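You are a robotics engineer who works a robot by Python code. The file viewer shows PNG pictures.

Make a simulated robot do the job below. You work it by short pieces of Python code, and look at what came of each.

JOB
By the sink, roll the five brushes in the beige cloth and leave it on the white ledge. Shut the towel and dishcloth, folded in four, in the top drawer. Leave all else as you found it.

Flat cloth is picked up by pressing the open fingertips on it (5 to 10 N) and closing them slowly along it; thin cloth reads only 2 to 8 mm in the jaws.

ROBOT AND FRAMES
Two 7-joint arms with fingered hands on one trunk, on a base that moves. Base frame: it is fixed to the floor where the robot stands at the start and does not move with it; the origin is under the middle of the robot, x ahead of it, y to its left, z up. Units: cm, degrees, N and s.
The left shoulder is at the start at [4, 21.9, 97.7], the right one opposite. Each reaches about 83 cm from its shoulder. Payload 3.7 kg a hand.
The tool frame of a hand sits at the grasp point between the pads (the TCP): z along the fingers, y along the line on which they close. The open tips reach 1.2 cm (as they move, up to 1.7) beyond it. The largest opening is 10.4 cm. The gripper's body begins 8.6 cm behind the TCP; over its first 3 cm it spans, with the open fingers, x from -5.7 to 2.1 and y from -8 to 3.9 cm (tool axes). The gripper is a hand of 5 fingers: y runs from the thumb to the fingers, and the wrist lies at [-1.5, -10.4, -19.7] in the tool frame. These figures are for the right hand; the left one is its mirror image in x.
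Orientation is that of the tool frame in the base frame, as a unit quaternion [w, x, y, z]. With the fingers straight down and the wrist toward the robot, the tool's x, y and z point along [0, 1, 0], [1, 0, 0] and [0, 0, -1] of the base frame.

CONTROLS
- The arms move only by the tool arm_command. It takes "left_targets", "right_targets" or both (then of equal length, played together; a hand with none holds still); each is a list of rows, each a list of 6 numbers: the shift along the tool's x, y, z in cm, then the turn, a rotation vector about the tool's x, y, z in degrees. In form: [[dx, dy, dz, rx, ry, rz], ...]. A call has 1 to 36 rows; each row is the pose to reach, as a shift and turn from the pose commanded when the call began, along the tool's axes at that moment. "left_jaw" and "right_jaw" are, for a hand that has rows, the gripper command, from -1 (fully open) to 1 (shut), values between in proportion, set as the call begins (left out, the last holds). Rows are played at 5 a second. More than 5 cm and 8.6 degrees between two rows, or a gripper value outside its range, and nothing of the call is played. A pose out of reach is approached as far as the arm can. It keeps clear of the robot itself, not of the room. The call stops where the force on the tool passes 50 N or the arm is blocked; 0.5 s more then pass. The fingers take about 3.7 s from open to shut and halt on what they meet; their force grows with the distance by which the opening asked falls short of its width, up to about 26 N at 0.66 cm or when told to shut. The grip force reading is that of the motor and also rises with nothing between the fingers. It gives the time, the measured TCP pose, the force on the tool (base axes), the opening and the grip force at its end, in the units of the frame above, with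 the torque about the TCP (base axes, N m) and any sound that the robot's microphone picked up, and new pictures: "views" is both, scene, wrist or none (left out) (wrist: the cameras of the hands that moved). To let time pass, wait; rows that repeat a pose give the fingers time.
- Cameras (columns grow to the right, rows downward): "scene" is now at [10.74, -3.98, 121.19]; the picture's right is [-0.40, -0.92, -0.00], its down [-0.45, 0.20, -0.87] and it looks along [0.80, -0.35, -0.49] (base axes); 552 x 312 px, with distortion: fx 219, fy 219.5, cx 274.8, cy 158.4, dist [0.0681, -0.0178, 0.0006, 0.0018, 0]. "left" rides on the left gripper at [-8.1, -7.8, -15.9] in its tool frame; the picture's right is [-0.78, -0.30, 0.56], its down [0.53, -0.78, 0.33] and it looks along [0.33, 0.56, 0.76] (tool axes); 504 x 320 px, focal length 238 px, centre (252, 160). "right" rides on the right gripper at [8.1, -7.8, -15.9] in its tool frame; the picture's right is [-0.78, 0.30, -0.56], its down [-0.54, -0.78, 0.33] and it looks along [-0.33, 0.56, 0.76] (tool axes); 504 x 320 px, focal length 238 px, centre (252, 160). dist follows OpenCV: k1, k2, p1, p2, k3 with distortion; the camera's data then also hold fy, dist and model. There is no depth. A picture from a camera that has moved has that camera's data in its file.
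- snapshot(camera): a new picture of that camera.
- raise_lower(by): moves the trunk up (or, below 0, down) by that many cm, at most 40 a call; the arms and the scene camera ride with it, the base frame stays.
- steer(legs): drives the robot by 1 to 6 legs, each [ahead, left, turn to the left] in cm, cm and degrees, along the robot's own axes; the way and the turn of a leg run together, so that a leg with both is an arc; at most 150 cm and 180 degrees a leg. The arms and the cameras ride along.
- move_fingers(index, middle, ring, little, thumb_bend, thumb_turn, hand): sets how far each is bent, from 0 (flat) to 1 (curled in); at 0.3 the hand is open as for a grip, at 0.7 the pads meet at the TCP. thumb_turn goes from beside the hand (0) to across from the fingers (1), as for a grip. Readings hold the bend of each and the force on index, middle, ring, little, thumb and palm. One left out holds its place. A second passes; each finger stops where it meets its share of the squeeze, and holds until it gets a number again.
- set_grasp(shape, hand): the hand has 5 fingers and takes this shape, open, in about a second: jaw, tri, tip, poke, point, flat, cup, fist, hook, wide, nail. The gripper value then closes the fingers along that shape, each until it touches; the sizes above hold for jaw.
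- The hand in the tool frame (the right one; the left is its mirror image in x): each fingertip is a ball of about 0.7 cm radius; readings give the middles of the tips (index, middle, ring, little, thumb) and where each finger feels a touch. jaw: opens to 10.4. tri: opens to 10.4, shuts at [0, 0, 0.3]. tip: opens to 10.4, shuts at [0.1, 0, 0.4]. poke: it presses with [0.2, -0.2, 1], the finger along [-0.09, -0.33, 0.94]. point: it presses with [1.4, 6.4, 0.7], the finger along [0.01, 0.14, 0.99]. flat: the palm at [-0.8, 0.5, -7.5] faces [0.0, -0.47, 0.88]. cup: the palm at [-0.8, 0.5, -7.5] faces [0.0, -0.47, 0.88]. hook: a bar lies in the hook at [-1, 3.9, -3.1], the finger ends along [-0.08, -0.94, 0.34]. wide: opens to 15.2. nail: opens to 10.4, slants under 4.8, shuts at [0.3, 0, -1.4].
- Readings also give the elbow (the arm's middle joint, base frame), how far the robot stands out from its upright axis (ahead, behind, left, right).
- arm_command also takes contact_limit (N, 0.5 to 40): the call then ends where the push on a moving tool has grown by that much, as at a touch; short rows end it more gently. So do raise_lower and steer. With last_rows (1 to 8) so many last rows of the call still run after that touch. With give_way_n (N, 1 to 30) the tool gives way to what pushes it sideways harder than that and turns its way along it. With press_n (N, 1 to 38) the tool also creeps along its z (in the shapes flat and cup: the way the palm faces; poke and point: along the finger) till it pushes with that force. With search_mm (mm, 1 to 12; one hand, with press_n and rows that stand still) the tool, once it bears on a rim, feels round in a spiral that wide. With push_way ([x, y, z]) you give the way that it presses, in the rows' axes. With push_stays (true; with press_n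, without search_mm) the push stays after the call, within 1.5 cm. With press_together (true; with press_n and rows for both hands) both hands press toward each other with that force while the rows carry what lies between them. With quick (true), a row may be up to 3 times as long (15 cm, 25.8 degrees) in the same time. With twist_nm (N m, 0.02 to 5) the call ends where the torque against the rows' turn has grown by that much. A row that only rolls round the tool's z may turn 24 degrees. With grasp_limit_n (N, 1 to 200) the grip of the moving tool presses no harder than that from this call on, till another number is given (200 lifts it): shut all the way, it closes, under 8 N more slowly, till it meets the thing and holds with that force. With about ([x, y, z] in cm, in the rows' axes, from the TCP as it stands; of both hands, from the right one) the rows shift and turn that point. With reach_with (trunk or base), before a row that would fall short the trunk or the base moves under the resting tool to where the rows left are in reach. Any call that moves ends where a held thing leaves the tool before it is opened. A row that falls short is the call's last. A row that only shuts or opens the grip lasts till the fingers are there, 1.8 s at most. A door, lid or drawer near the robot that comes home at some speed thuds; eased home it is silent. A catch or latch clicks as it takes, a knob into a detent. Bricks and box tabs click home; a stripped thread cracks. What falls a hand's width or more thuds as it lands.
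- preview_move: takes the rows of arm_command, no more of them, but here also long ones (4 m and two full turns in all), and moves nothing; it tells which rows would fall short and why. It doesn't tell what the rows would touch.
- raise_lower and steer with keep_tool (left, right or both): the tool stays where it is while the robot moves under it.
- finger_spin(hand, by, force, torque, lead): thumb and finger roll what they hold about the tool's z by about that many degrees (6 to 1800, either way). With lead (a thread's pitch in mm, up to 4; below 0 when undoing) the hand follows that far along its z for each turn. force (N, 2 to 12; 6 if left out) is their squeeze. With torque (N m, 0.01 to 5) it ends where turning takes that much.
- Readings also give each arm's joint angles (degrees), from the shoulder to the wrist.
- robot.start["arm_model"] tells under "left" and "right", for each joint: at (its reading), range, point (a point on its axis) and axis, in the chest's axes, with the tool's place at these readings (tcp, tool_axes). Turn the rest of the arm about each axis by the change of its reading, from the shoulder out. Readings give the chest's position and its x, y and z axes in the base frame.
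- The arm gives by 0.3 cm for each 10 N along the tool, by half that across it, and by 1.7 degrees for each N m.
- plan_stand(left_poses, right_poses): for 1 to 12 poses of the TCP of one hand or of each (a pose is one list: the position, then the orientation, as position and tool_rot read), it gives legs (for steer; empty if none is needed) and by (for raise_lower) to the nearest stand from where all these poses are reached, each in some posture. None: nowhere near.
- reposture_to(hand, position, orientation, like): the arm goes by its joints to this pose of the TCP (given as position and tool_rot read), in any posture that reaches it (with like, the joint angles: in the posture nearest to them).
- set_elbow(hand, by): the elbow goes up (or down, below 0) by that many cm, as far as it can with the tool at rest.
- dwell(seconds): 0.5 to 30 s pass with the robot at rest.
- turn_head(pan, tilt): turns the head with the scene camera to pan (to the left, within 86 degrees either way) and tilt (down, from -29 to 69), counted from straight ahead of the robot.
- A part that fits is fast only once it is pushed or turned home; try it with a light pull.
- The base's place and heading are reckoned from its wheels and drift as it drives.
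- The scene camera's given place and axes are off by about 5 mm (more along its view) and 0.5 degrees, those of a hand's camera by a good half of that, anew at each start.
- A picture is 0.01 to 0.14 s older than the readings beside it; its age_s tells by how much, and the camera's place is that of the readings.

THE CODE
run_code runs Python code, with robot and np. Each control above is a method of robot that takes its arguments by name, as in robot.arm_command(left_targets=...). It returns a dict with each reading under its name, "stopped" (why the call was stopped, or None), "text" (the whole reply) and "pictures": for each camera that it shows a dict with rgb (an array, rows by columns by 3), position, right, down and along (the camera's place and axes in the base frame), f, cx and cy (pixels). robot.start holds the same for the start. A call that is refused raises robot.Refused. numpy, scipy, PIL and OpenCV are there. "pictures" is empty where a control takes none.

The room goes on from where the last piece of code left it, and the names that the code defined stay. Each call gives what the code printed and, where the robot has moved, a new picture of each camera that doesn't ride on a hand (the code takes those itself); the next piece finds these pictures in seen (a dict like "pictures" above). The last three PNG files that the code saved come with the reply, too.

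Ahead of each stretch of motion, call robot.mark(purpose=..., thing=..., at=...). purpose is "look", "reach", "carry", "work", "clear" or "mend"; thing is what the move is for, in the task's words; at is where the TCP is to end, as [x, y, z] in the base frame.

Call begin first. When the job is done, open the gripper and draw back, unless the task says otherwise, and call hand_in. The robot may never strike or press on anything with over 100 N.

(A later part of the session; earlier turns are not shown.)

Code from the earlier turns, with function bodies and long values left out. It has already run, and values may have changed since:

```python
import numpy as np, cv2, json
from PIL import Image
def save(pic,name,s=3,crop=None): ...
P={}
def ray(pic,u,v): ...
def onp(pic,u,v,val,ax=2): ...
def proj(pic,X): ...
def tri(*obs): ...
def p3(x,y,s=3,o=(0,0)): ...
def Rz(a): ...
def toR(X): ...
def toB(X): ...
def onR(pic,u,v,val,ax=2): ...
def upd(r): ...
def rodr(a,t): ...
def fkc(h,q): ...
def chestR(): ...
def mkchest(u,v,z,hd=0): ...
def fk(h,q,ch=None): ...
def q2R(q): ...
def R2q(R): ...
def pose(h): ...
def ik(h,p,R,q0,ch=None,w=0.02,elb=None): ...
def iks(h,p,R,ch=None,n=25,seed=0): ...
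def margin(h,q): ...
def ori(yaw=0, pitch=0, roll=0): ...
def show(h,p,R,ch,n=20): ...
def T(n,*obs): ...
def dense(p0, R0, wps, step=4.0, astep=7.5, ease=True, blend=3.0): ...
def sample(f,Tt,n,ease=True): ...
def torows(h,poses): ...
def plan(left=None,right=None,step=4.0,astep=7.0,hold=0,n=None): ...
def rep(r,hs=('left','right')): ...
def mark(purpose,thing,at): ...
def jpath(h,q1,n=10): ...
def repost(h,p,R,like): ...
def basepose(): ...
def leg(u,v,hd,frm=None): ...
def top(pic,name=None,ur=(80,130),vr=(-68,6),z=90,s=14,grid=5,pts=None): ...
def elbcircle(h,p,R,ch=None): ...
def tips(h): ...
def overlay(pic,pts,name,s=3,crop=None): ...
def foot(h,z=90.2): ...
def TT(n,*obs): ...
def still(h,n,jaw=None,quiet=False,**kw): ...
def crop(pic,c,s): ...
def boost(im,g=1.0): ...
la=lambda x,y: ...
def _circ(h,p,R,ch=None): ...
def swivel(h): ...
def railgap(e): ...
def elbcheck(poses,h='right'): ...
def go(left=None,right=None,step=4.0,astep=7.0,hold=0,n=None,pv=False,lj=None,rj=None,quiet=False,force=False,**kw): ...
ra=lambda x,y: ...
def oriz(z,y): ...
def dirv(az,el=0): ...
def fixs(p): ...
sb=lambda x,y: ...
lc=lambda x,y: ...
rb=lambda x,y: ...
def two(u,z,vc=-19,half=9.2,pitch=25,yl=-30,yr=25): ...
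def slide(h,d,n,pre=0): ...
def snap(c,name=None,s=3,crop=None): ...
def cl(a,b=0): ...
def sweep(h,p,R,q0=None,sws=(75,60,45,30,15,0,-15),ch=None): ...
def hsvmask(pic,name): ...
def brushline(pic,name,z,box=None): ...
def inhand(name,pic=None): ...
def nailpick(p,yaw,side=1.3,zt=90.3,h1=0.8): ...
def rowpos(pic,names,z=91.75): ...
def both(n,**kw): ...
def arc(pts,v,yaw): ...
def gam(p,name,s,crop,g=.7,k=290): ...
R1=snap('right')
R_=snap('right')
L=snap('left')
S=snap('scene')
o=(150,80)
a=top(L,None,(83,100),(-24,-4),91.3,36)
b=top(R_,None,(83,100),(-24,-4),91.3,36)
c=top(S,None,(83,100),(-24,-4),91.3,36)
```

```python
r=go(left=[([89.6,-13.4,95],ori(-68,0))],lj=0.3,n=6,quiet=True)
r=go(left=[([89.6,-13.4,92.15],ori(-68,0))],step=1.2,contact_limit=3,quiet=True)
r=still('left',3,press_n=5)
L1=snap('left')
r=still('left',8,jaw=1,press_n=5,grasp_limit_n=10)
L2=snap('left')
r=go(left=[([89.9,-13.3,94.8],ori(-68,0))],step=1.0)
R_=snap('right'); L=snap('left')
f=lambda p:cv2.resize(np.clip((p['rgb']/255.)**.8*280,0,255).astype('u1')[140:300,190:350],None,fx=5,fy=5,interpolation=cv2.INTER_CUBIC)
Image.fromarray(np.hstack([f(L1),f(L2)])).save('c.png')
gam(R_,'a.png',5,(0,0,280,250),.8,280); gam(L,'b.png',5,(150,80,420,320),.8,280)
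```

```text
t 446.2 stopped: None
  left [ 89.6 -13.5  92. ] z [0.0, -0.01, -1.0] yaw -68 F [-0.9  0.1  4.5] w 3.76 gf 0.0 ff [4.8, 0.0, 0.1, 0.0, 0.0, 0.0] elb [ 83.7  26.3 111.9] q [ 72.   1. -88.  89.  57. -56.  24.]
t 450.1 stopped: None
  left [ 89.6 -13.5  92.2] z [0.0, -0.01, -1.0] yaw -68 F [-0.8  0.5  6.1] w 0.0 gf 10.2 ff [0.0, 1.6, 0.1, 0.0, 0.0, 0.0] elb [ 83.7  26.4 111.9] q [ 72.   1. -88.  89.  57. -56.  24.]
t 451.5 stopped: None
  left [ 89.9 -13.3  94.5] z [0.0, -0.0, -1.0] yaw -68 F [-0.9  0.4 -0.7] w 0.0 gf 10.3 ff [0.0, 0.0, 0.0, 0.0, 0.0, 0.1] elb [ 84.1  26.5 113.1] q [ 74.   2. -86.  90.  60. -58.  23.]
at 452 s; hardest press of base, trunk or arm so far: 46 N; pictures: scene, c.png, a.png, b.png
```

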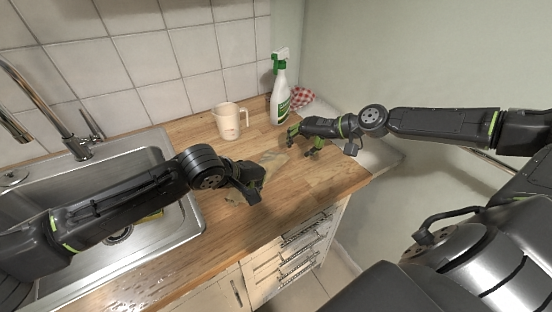

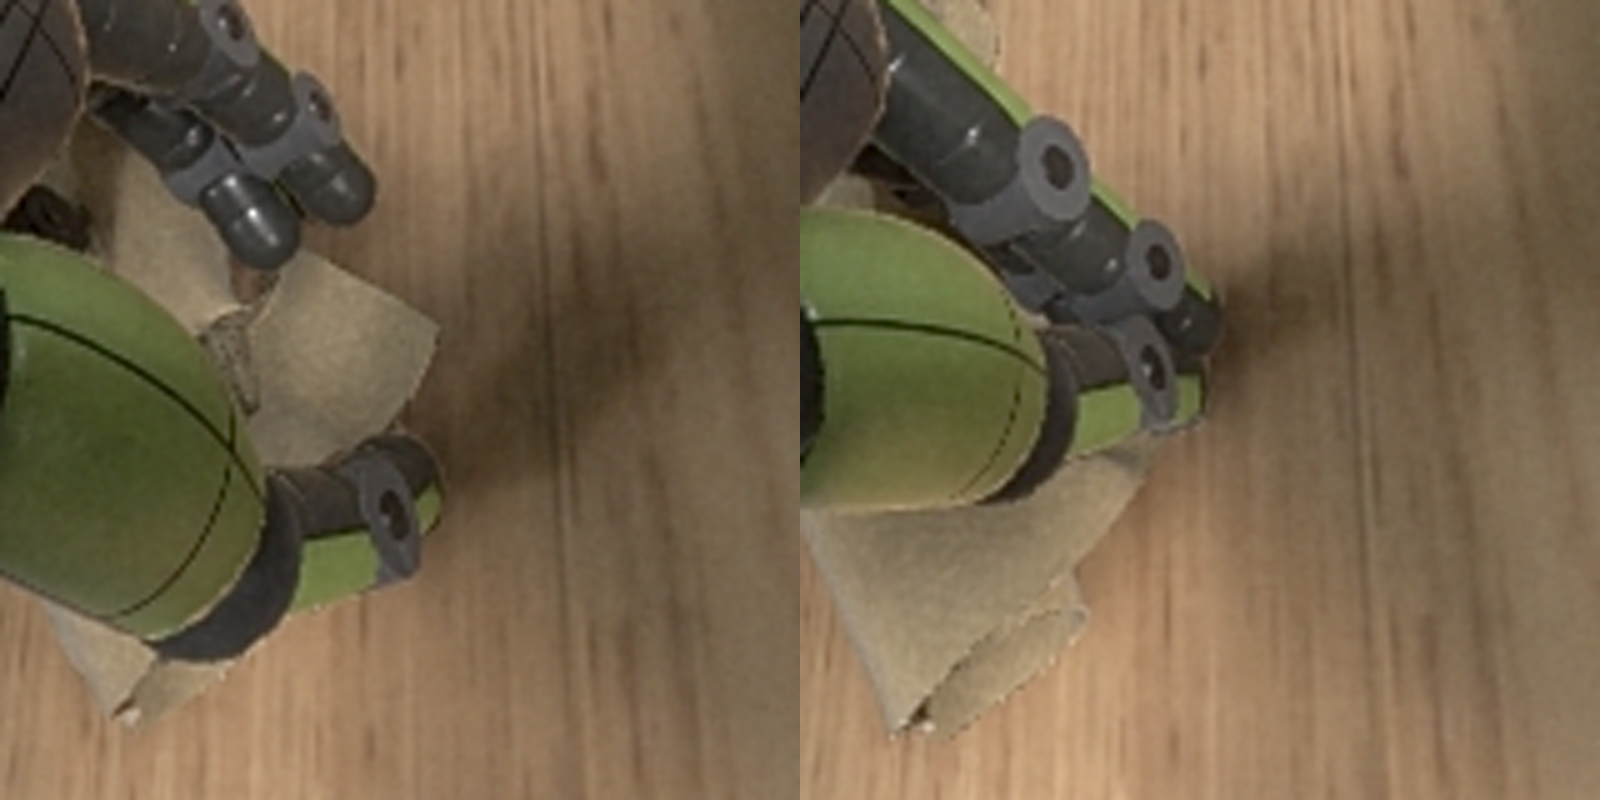

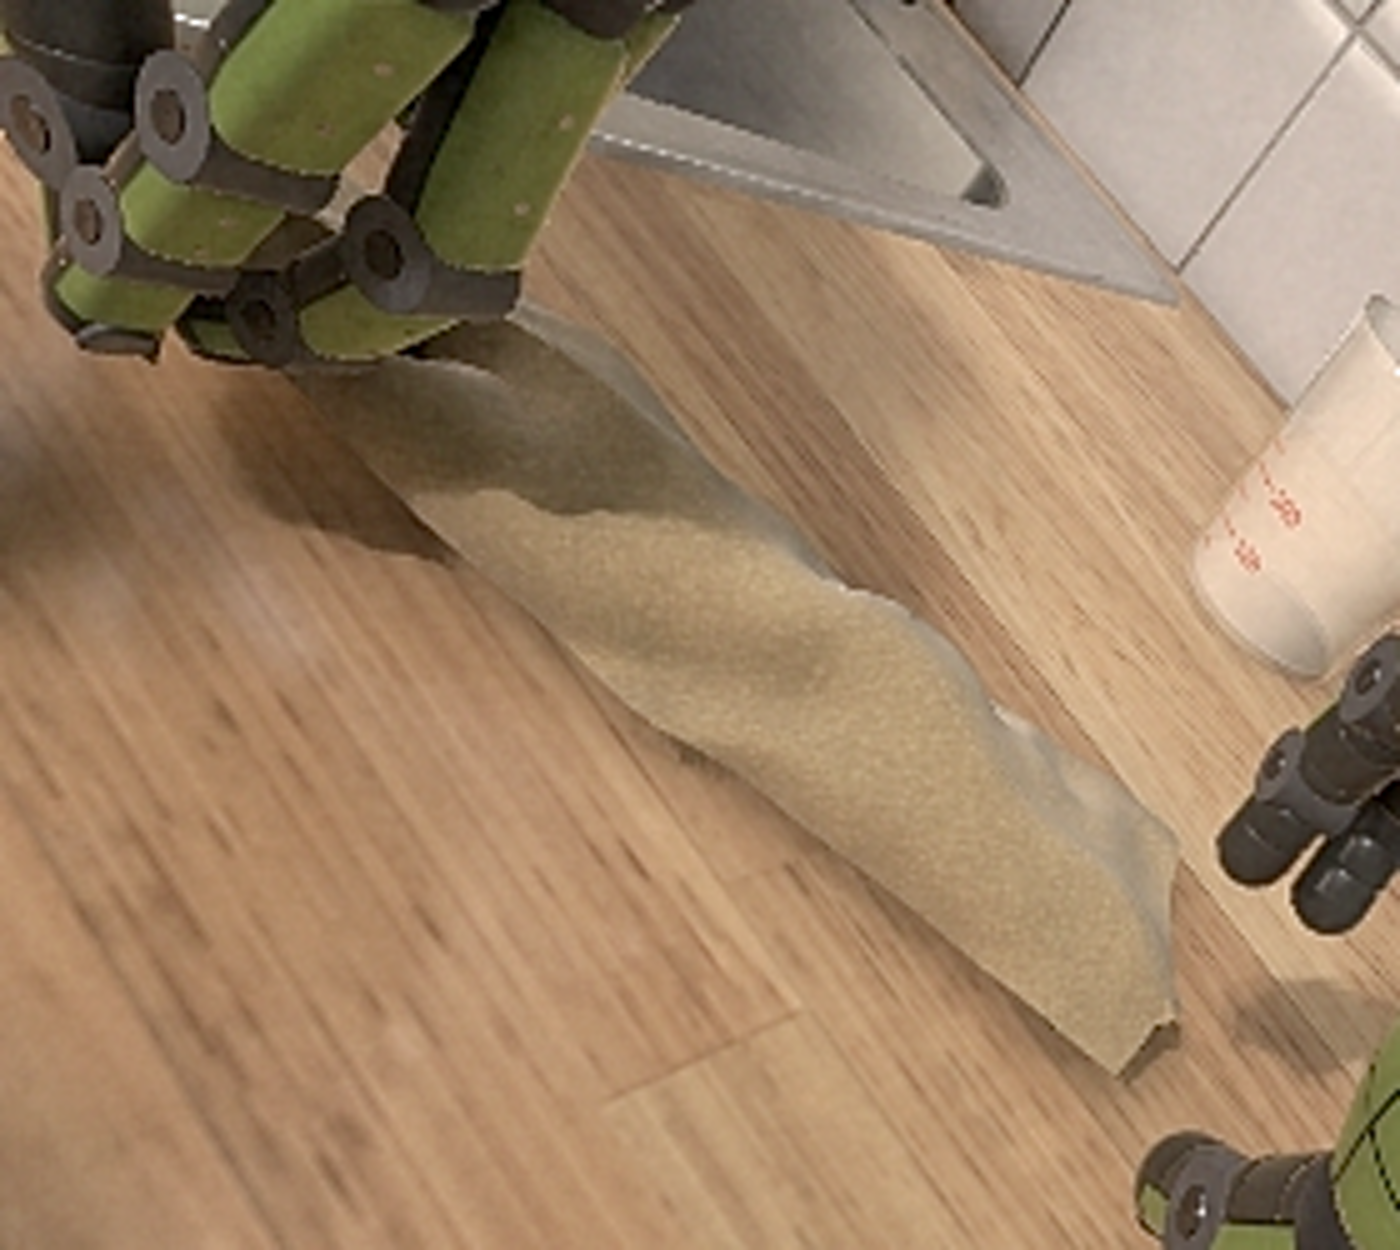

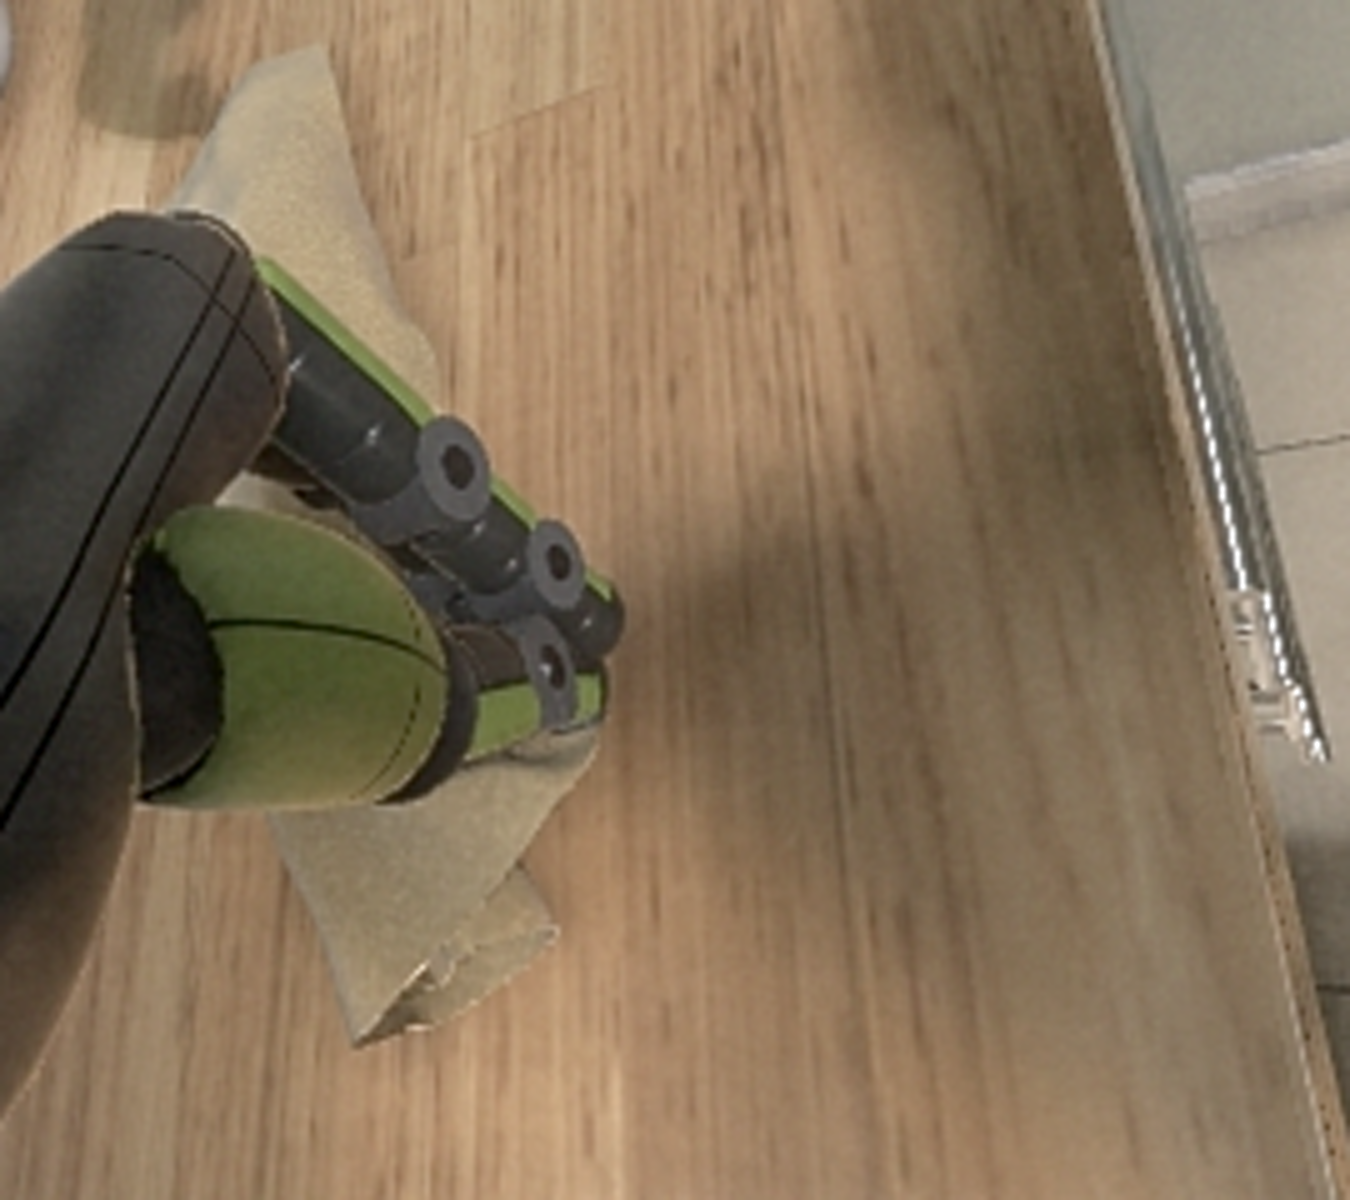

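```python
r=go(left=[([91,-12.8,96.8],ori(-68,0)),([94,-11.3,98.6],ori(-66,0))],step=1.1)
R_=snap('right'); L=snap('left'); P['r78'],P['l78']=R_,L
gam(R_,'a.png',5,(0,0,280,250),.8,280); gam(L,'b.png',5,(150,80,420,320),.8,280)
```

```text
t 457.8 stopped: None
  left [ 94.  -11.3  98.6] z [-0.0, 0.0, -1.0] yaw -66 F [-0.8  0.6 -0.7] w 0.0 gf 10.2 ff [0.1, 0.0, 0.0, 0.1, 0.0, 0.1] elb [ 84.7  27.6 115.4] q [ 78.   4. -81.  86.  67. -61.  18.]
at 458 s; hardest press of base, trunk or arm so far: 46 N; pictures: scene, a.png, b.png
```

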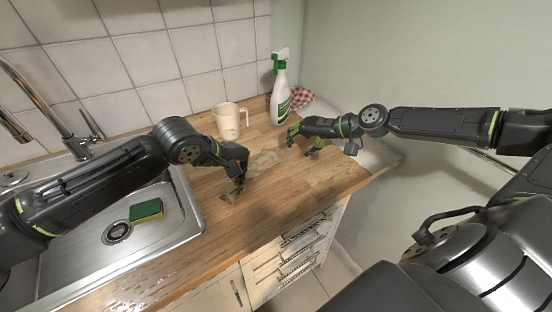

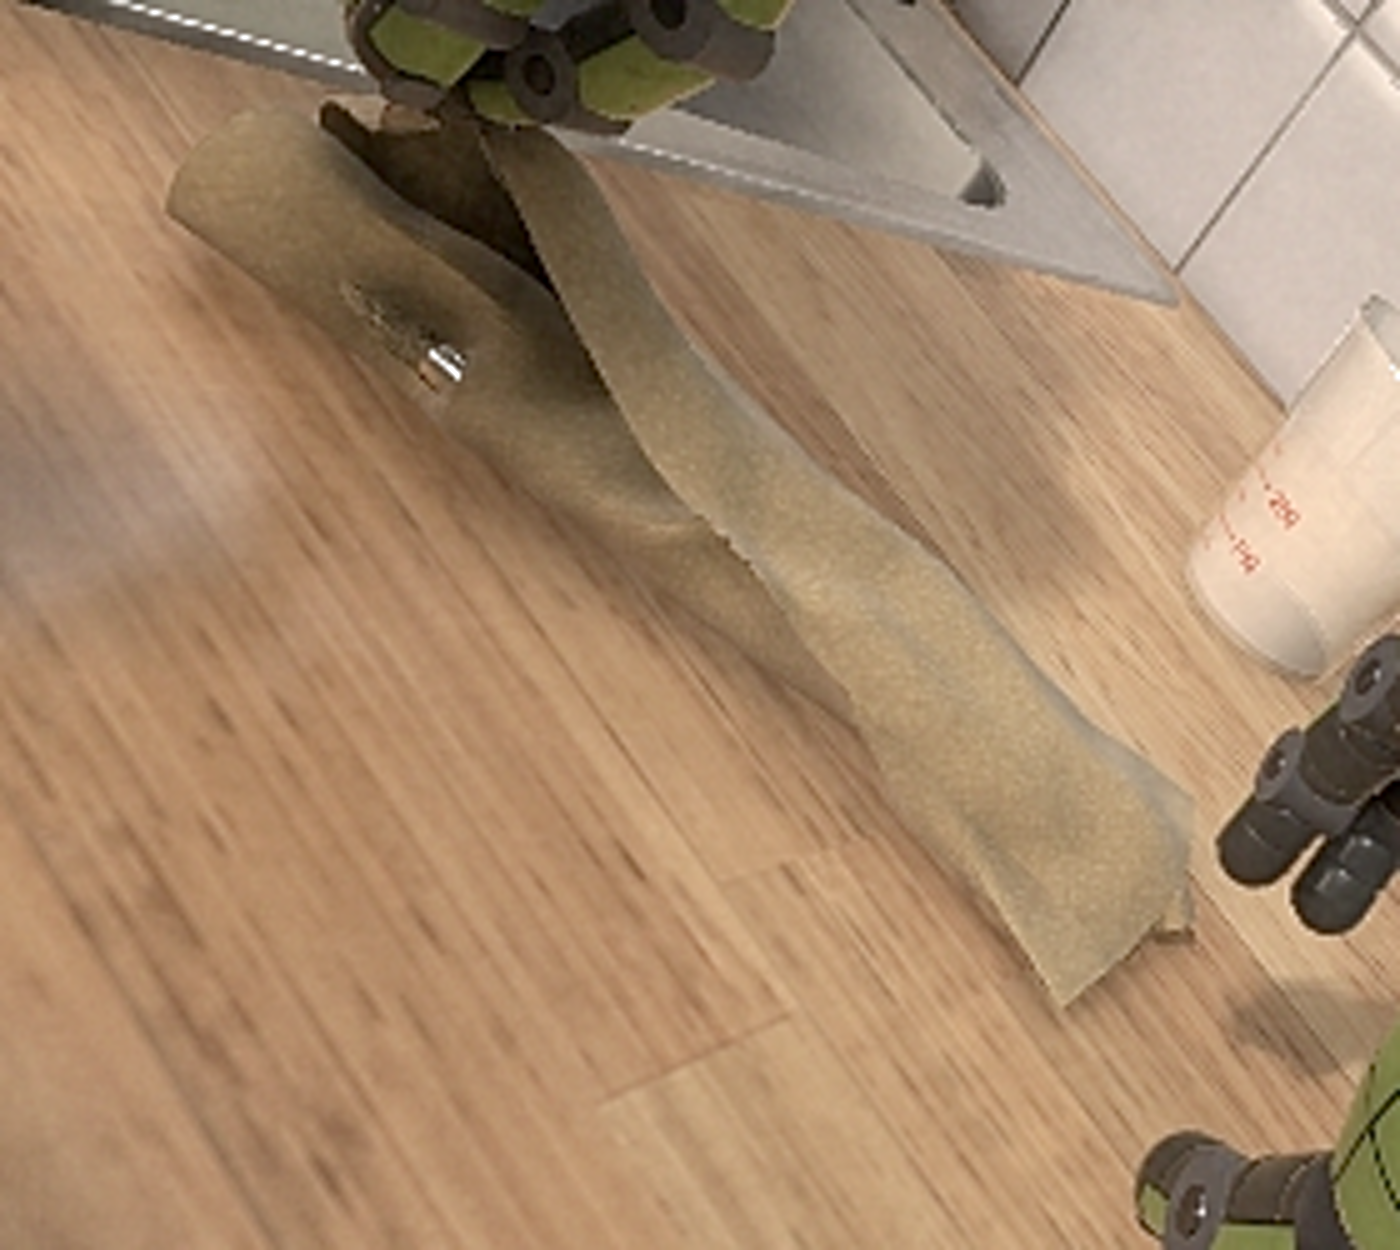

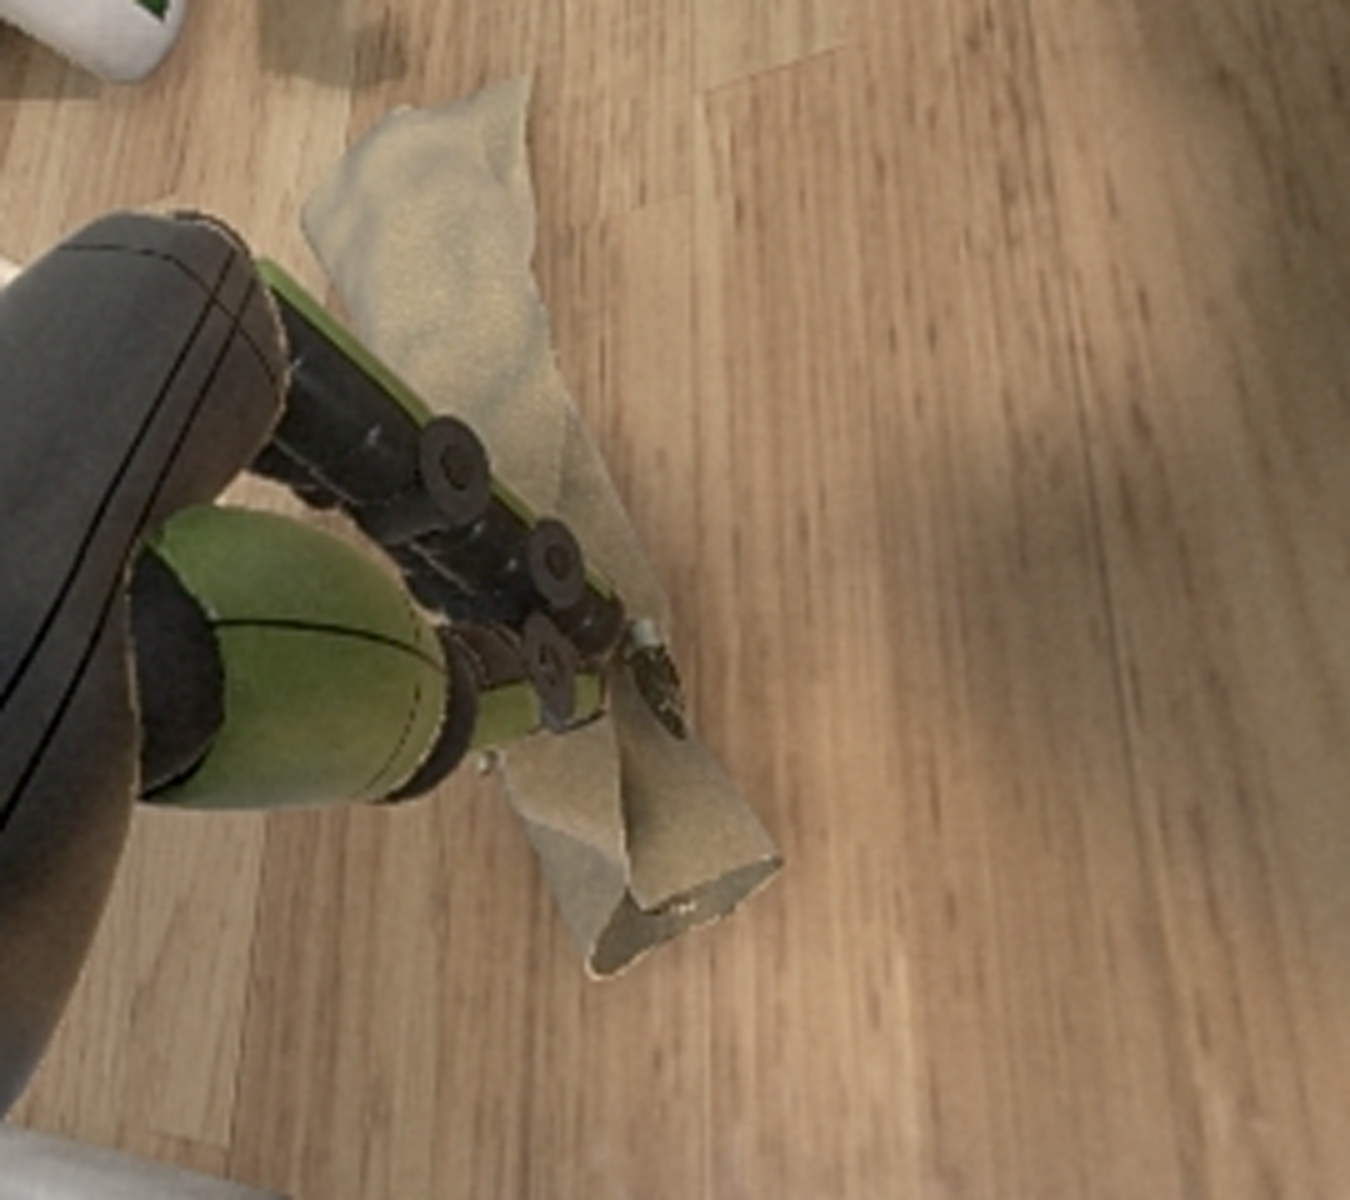

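```python
acc=[snap('left')['rgb'].astype(float) for i in range(4)]; L=snap('left'); L=dict(L); L['rgb']=np.mean(acc,0).astype('u1')
acc=[snap('right')['rgb'].astype(float) for i in range(4)]; R_=dict(snap('right')); R_['rgb']=np.mean(acc,0).astype('u1'); S=snap('scene')
gam(L,'a.png',15,(235,190,320,285),.7,330); gam(R_,'b.png',9,(20,0,180,150),.7,320); gam(S,'c.png',12,(205,135,305,215),.7,290)
```

```text
at 463 s; hardest press of base, trunk or arm so far: 46 N; pictures: a.png, b.png, c.png
```

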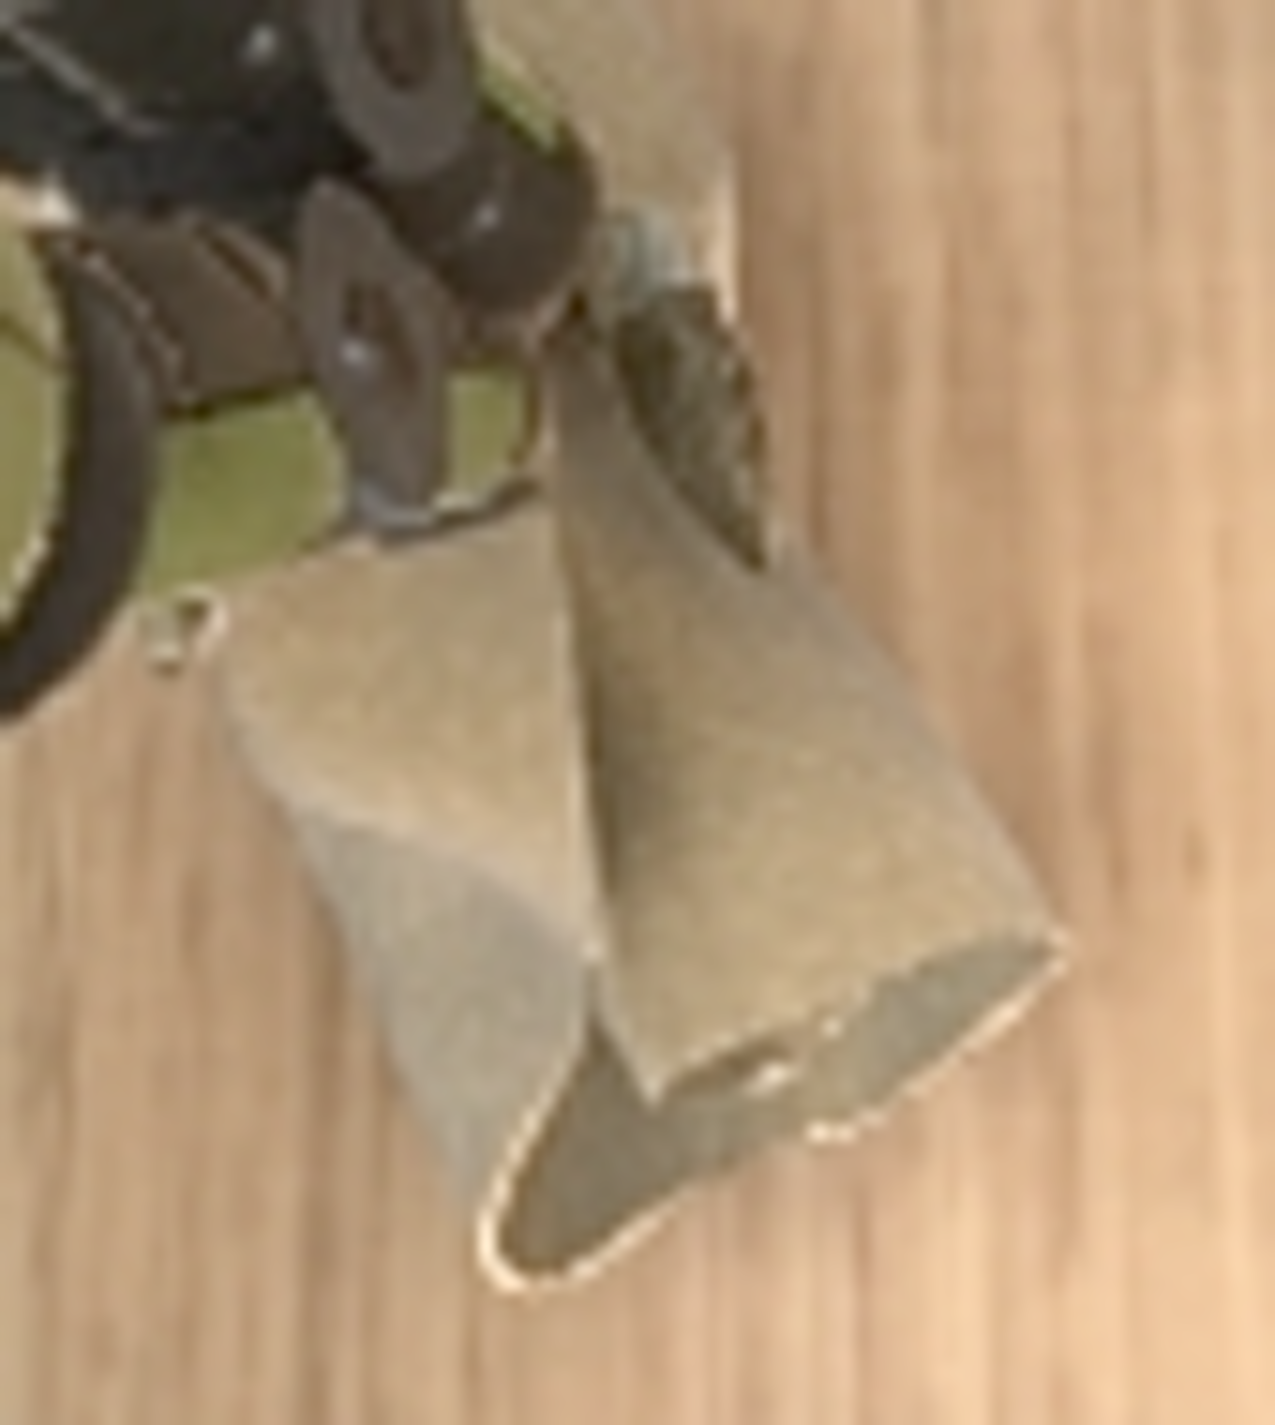

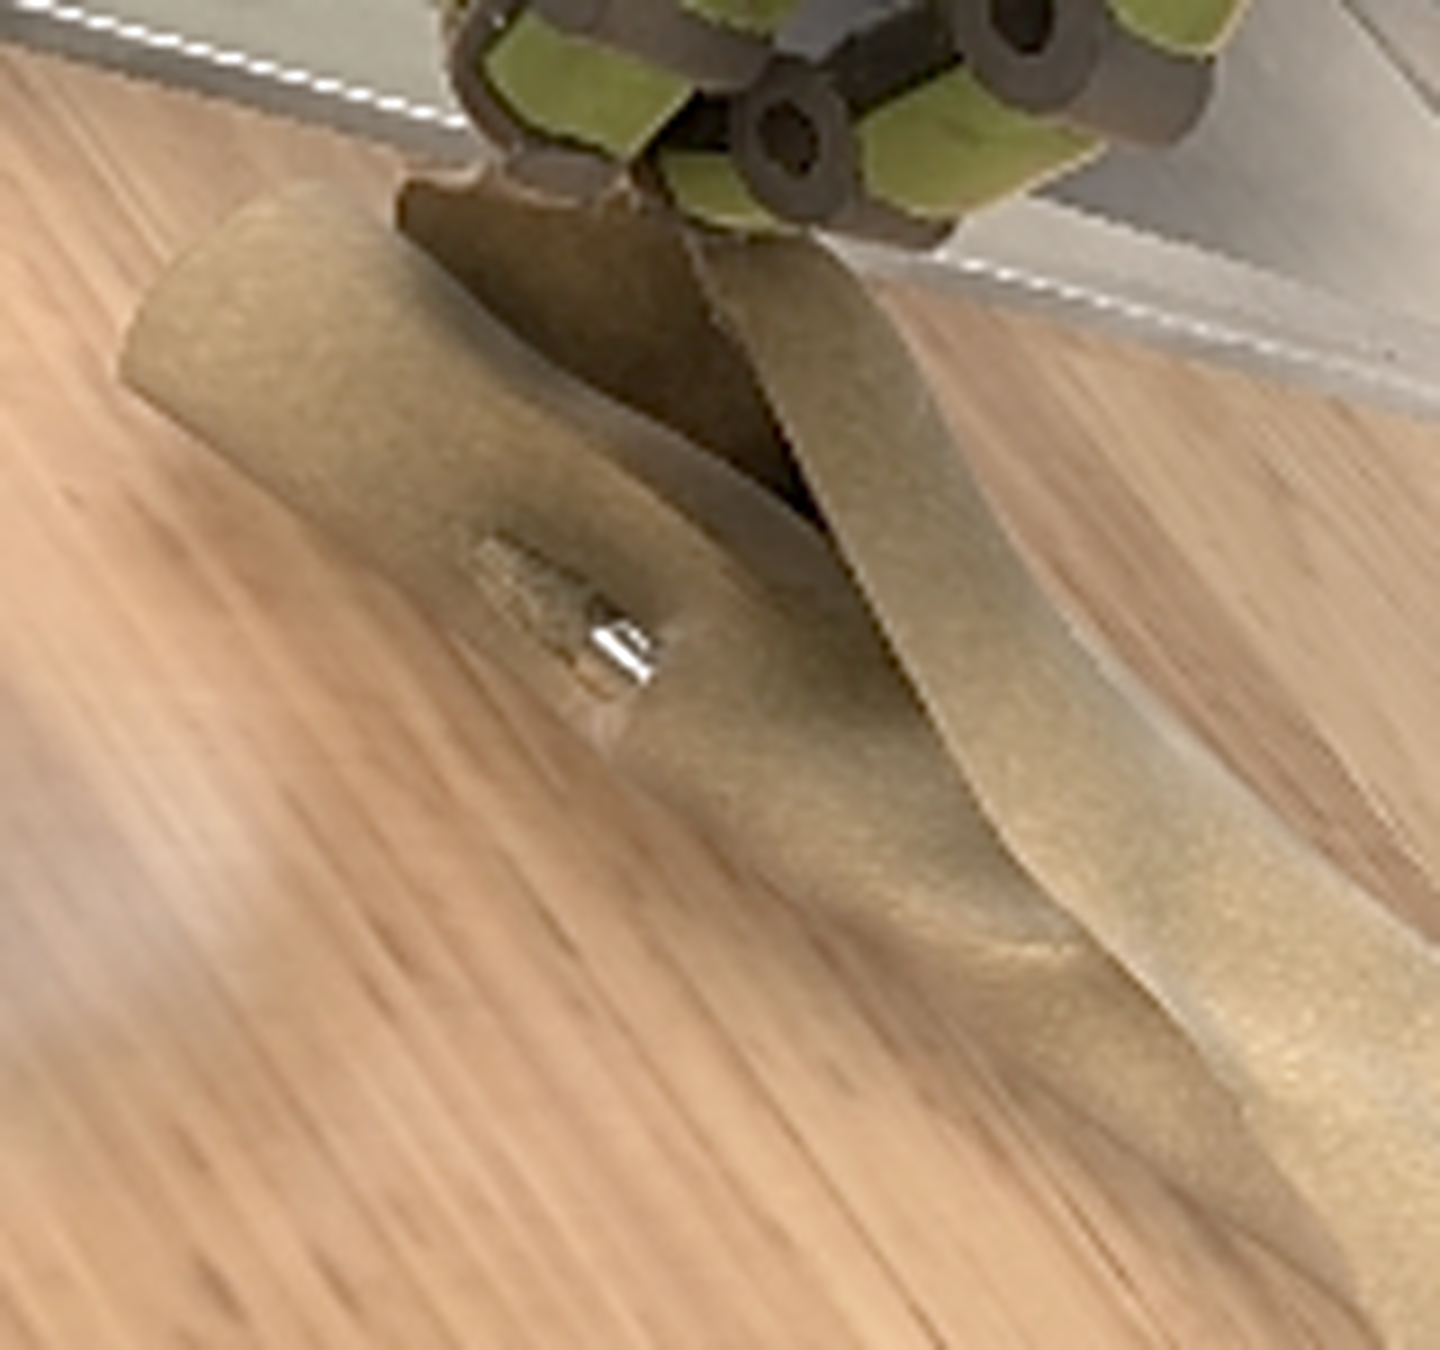

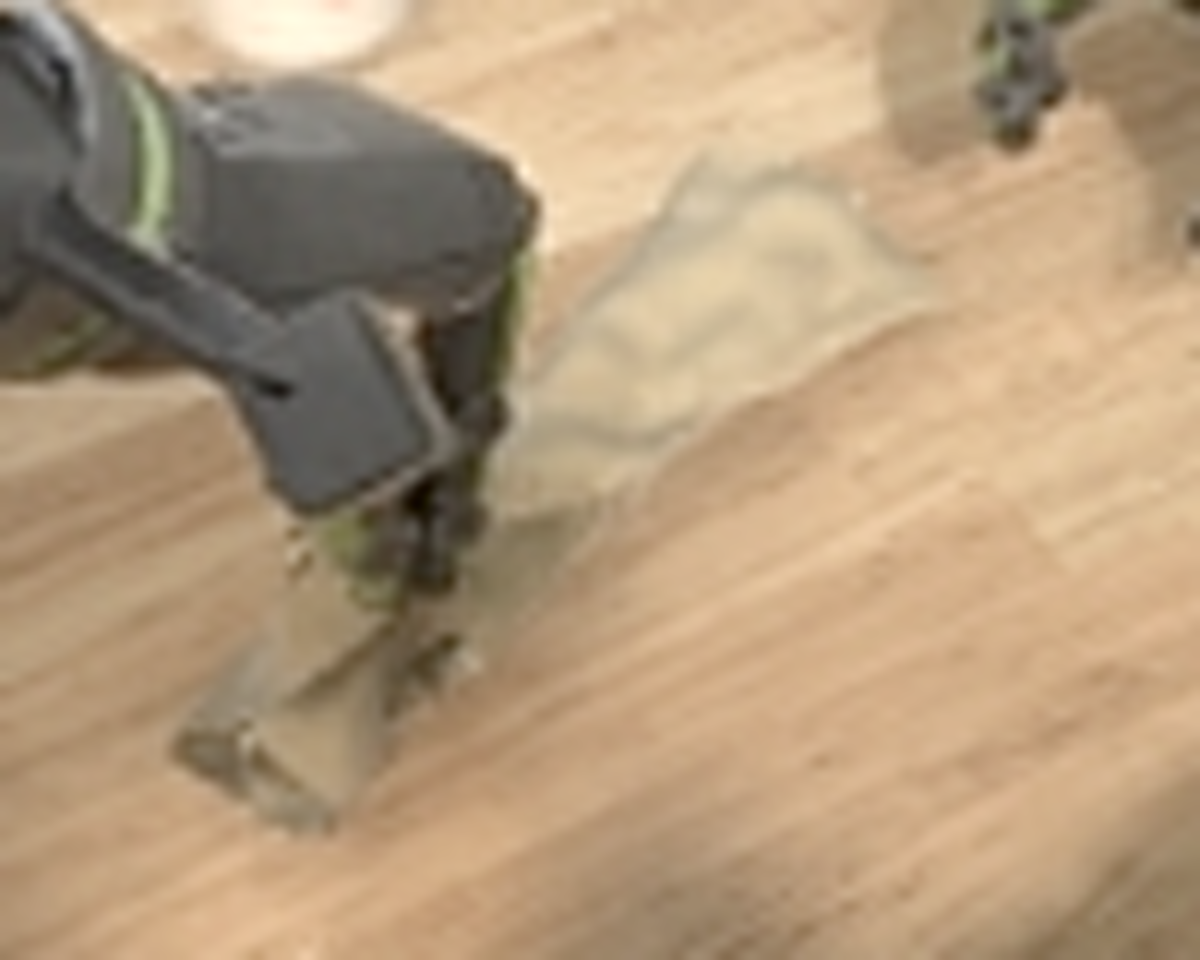

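```python
P['r78'],P['l78'],P['s78']=R_,L,S
oL=(235,190); oR=(20,0); oS=(205,135)
TT('speck',(L,*p3(170,645,15,oL)),(S,*p3(293,562,12,oS)))
TT('tip',(L,*p3(765,565,15,oL)),(R_,*p3(475,530,9,oR)))
TT('hole',(L,*p3(640,225,15,oL)),(R_,*p3(628,680,9,oR)))
TT('nearfold end',(L,*p3(1060,945,15,oL)),(R_,*p3(120,370,9,oR)))
TT('nearfold end',(L,*p3(1060,945,15,oL)),(S,*p3(325,825,12,oS)))
TT('far end',(L,*p3(510,1270,15,oL)),(S,*p3(175,745,12,oS)))
TT('inner top',(L,*p3(655,1100,15,oL)),(S,*p3(245,742,12,oS)))
TT('outer kink',(L,*p3(592,955,15,oL)),(R_,*p3(400,200,9,oR)))
TT('rcorner',(L,*p3(527,72,5,(150,80))),(R_,*p3(1065,1005,5)))
print(tips('left'))
```

```text
speck [95.8 -9.2 97.2] [0.13, 0.13]
tip [ 94.3 -10.2  92.7] [0.18, 0.18]
hole [ 95.  -12.5  92.8] [0.03, 0.03]
nearfold end [92.4 -7.9 92.4] [0.02, 0.02]
nearfold end [92.3 -7.8 92.7] [0.18, 0.18]
far end [96.4 -5.8 92.2] [0.14, 0.14]
inner top [94.3 -6.9 94. ] [0.11, 0.11]
outer kink [94.4 -7.7 94.9] [0.12, 0.12]
rcorner [ 99.9 -29.4  91. ] [0.11, 0.11]
[[ 93.1 -11.5  98.4]
 [ 94.7 -11.3  98.1]
 [ 96.1  -9.9 105.2]
 [ 97.2  -9.4 105.6]
 [ 93.7 -10.6  98.1]]
at 463 s; hardest press of base, trunk or arm so far: 46 N; pictures: none, as the robot has not moved
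```

```python
a=np.array([95.8,-9.2,97.2]); 
for e in ([101,-25,92],):
    pts=[a+(np.array(e)-a)*t for t in np.linspace(0,1,12)]
overlay(R_,pts,'a.png',6,(20,0,260,210)); overlay(S,pts,'b.png',12,(205,135,305,215)); gam(L,'c.png',30,(235,215,275,250),.7,330)
```

```text
at 463 s; hardest press of base, trunk or arm so far: 46 N; pictures: a.png, b.png, c.png
```

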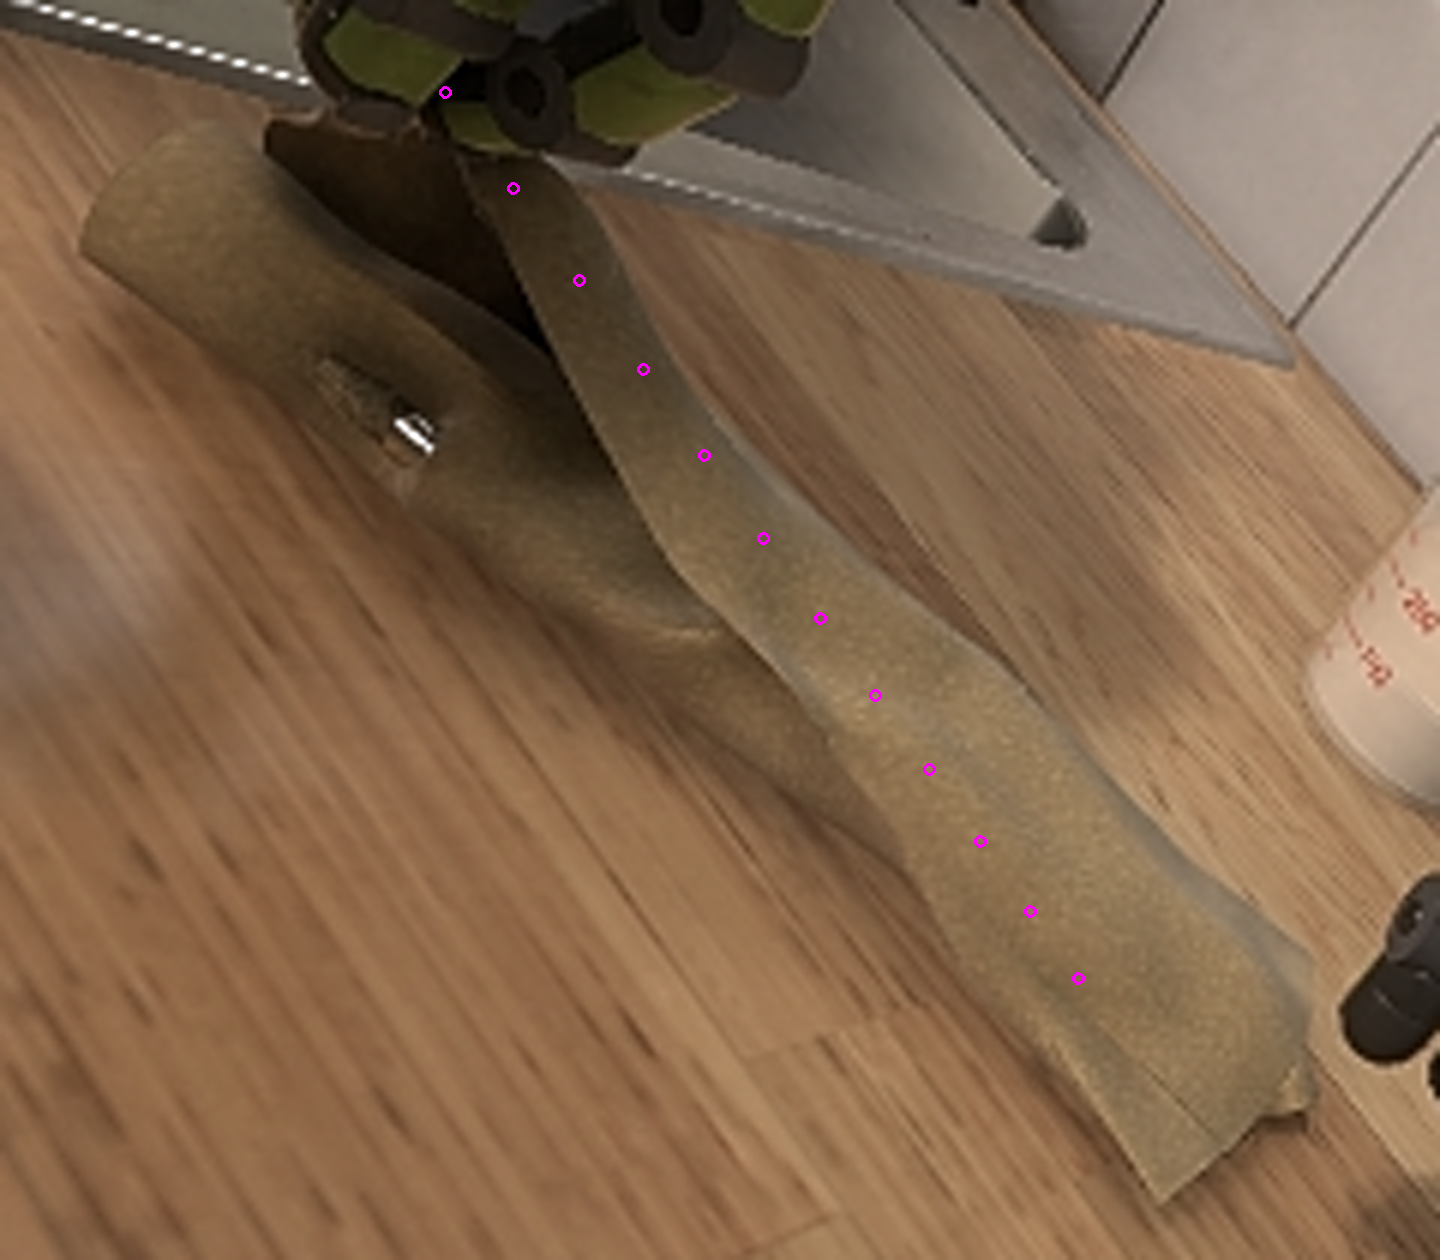

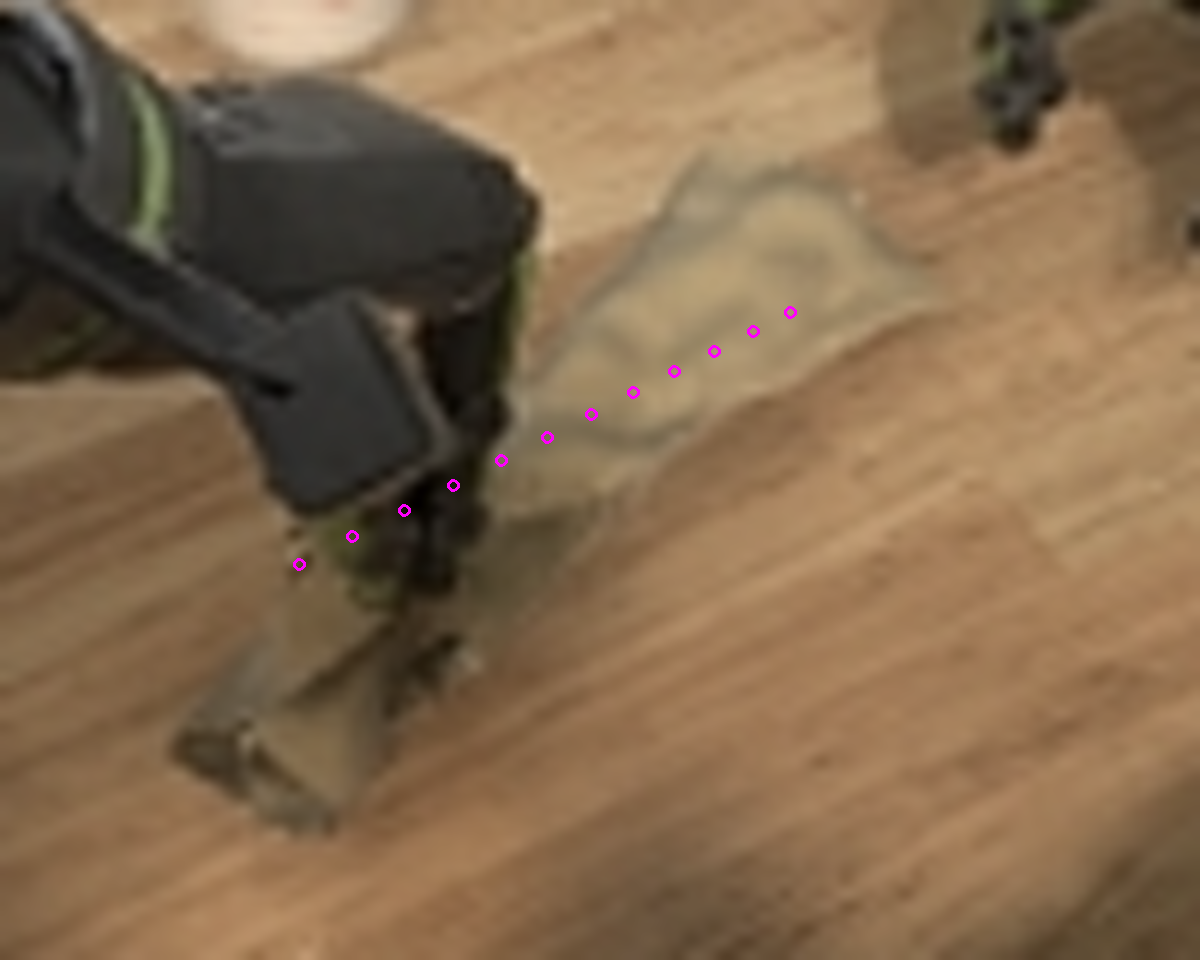

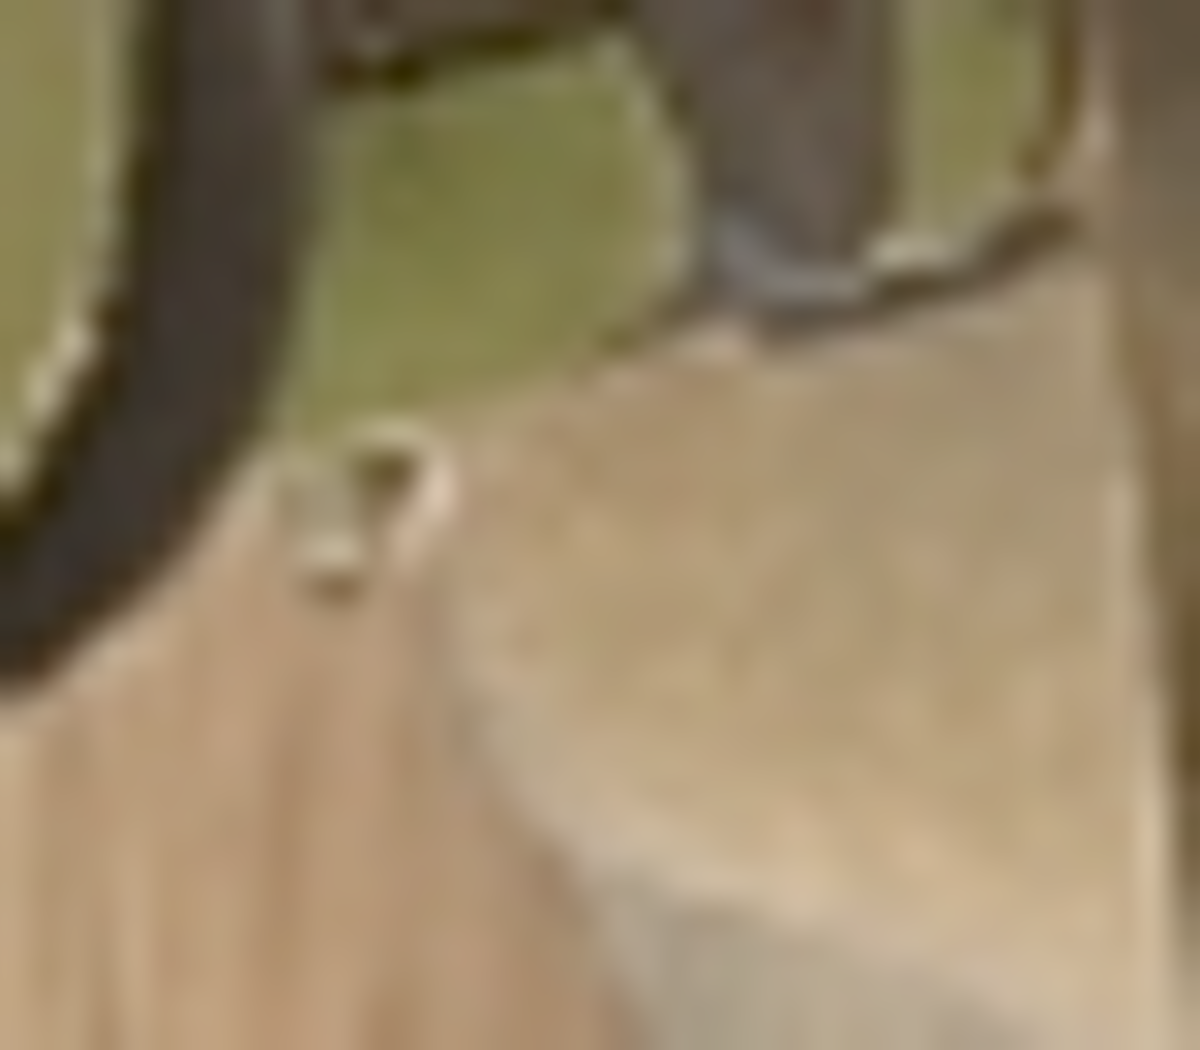

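```python
r=go(left=[([98,-10,99],ori(-62,0)),([102.5,-9,97],ori(-55,0))],step=1.2)
R_=snap('right'); L=snap('left'); P['r79'],P['l79']=R_,L
gam(R_,'a.png',5,(0,0,280,250),.8,280); gam(L,'b.png',5,(150,60,440,320),.8,280)
```

```text
t 469.7 stopped: None
  left [102.5  -9.   97. ] z [-0.0, -0.0, -1.0] yaw -55 F [-1.1  0.7 -0.3] w 0.0 gf 9.8 ff [0.0, 0.1, 0.0, 0.1, 0.0, 0.0] elb [ 84.7  27.  115.4] q [ 78.   2. -81.  72.  67. -58.  15.]
at 470 s; hardest press of base, trunk or arm so far: 46 N; pictures: scene, a.png, b.png
```

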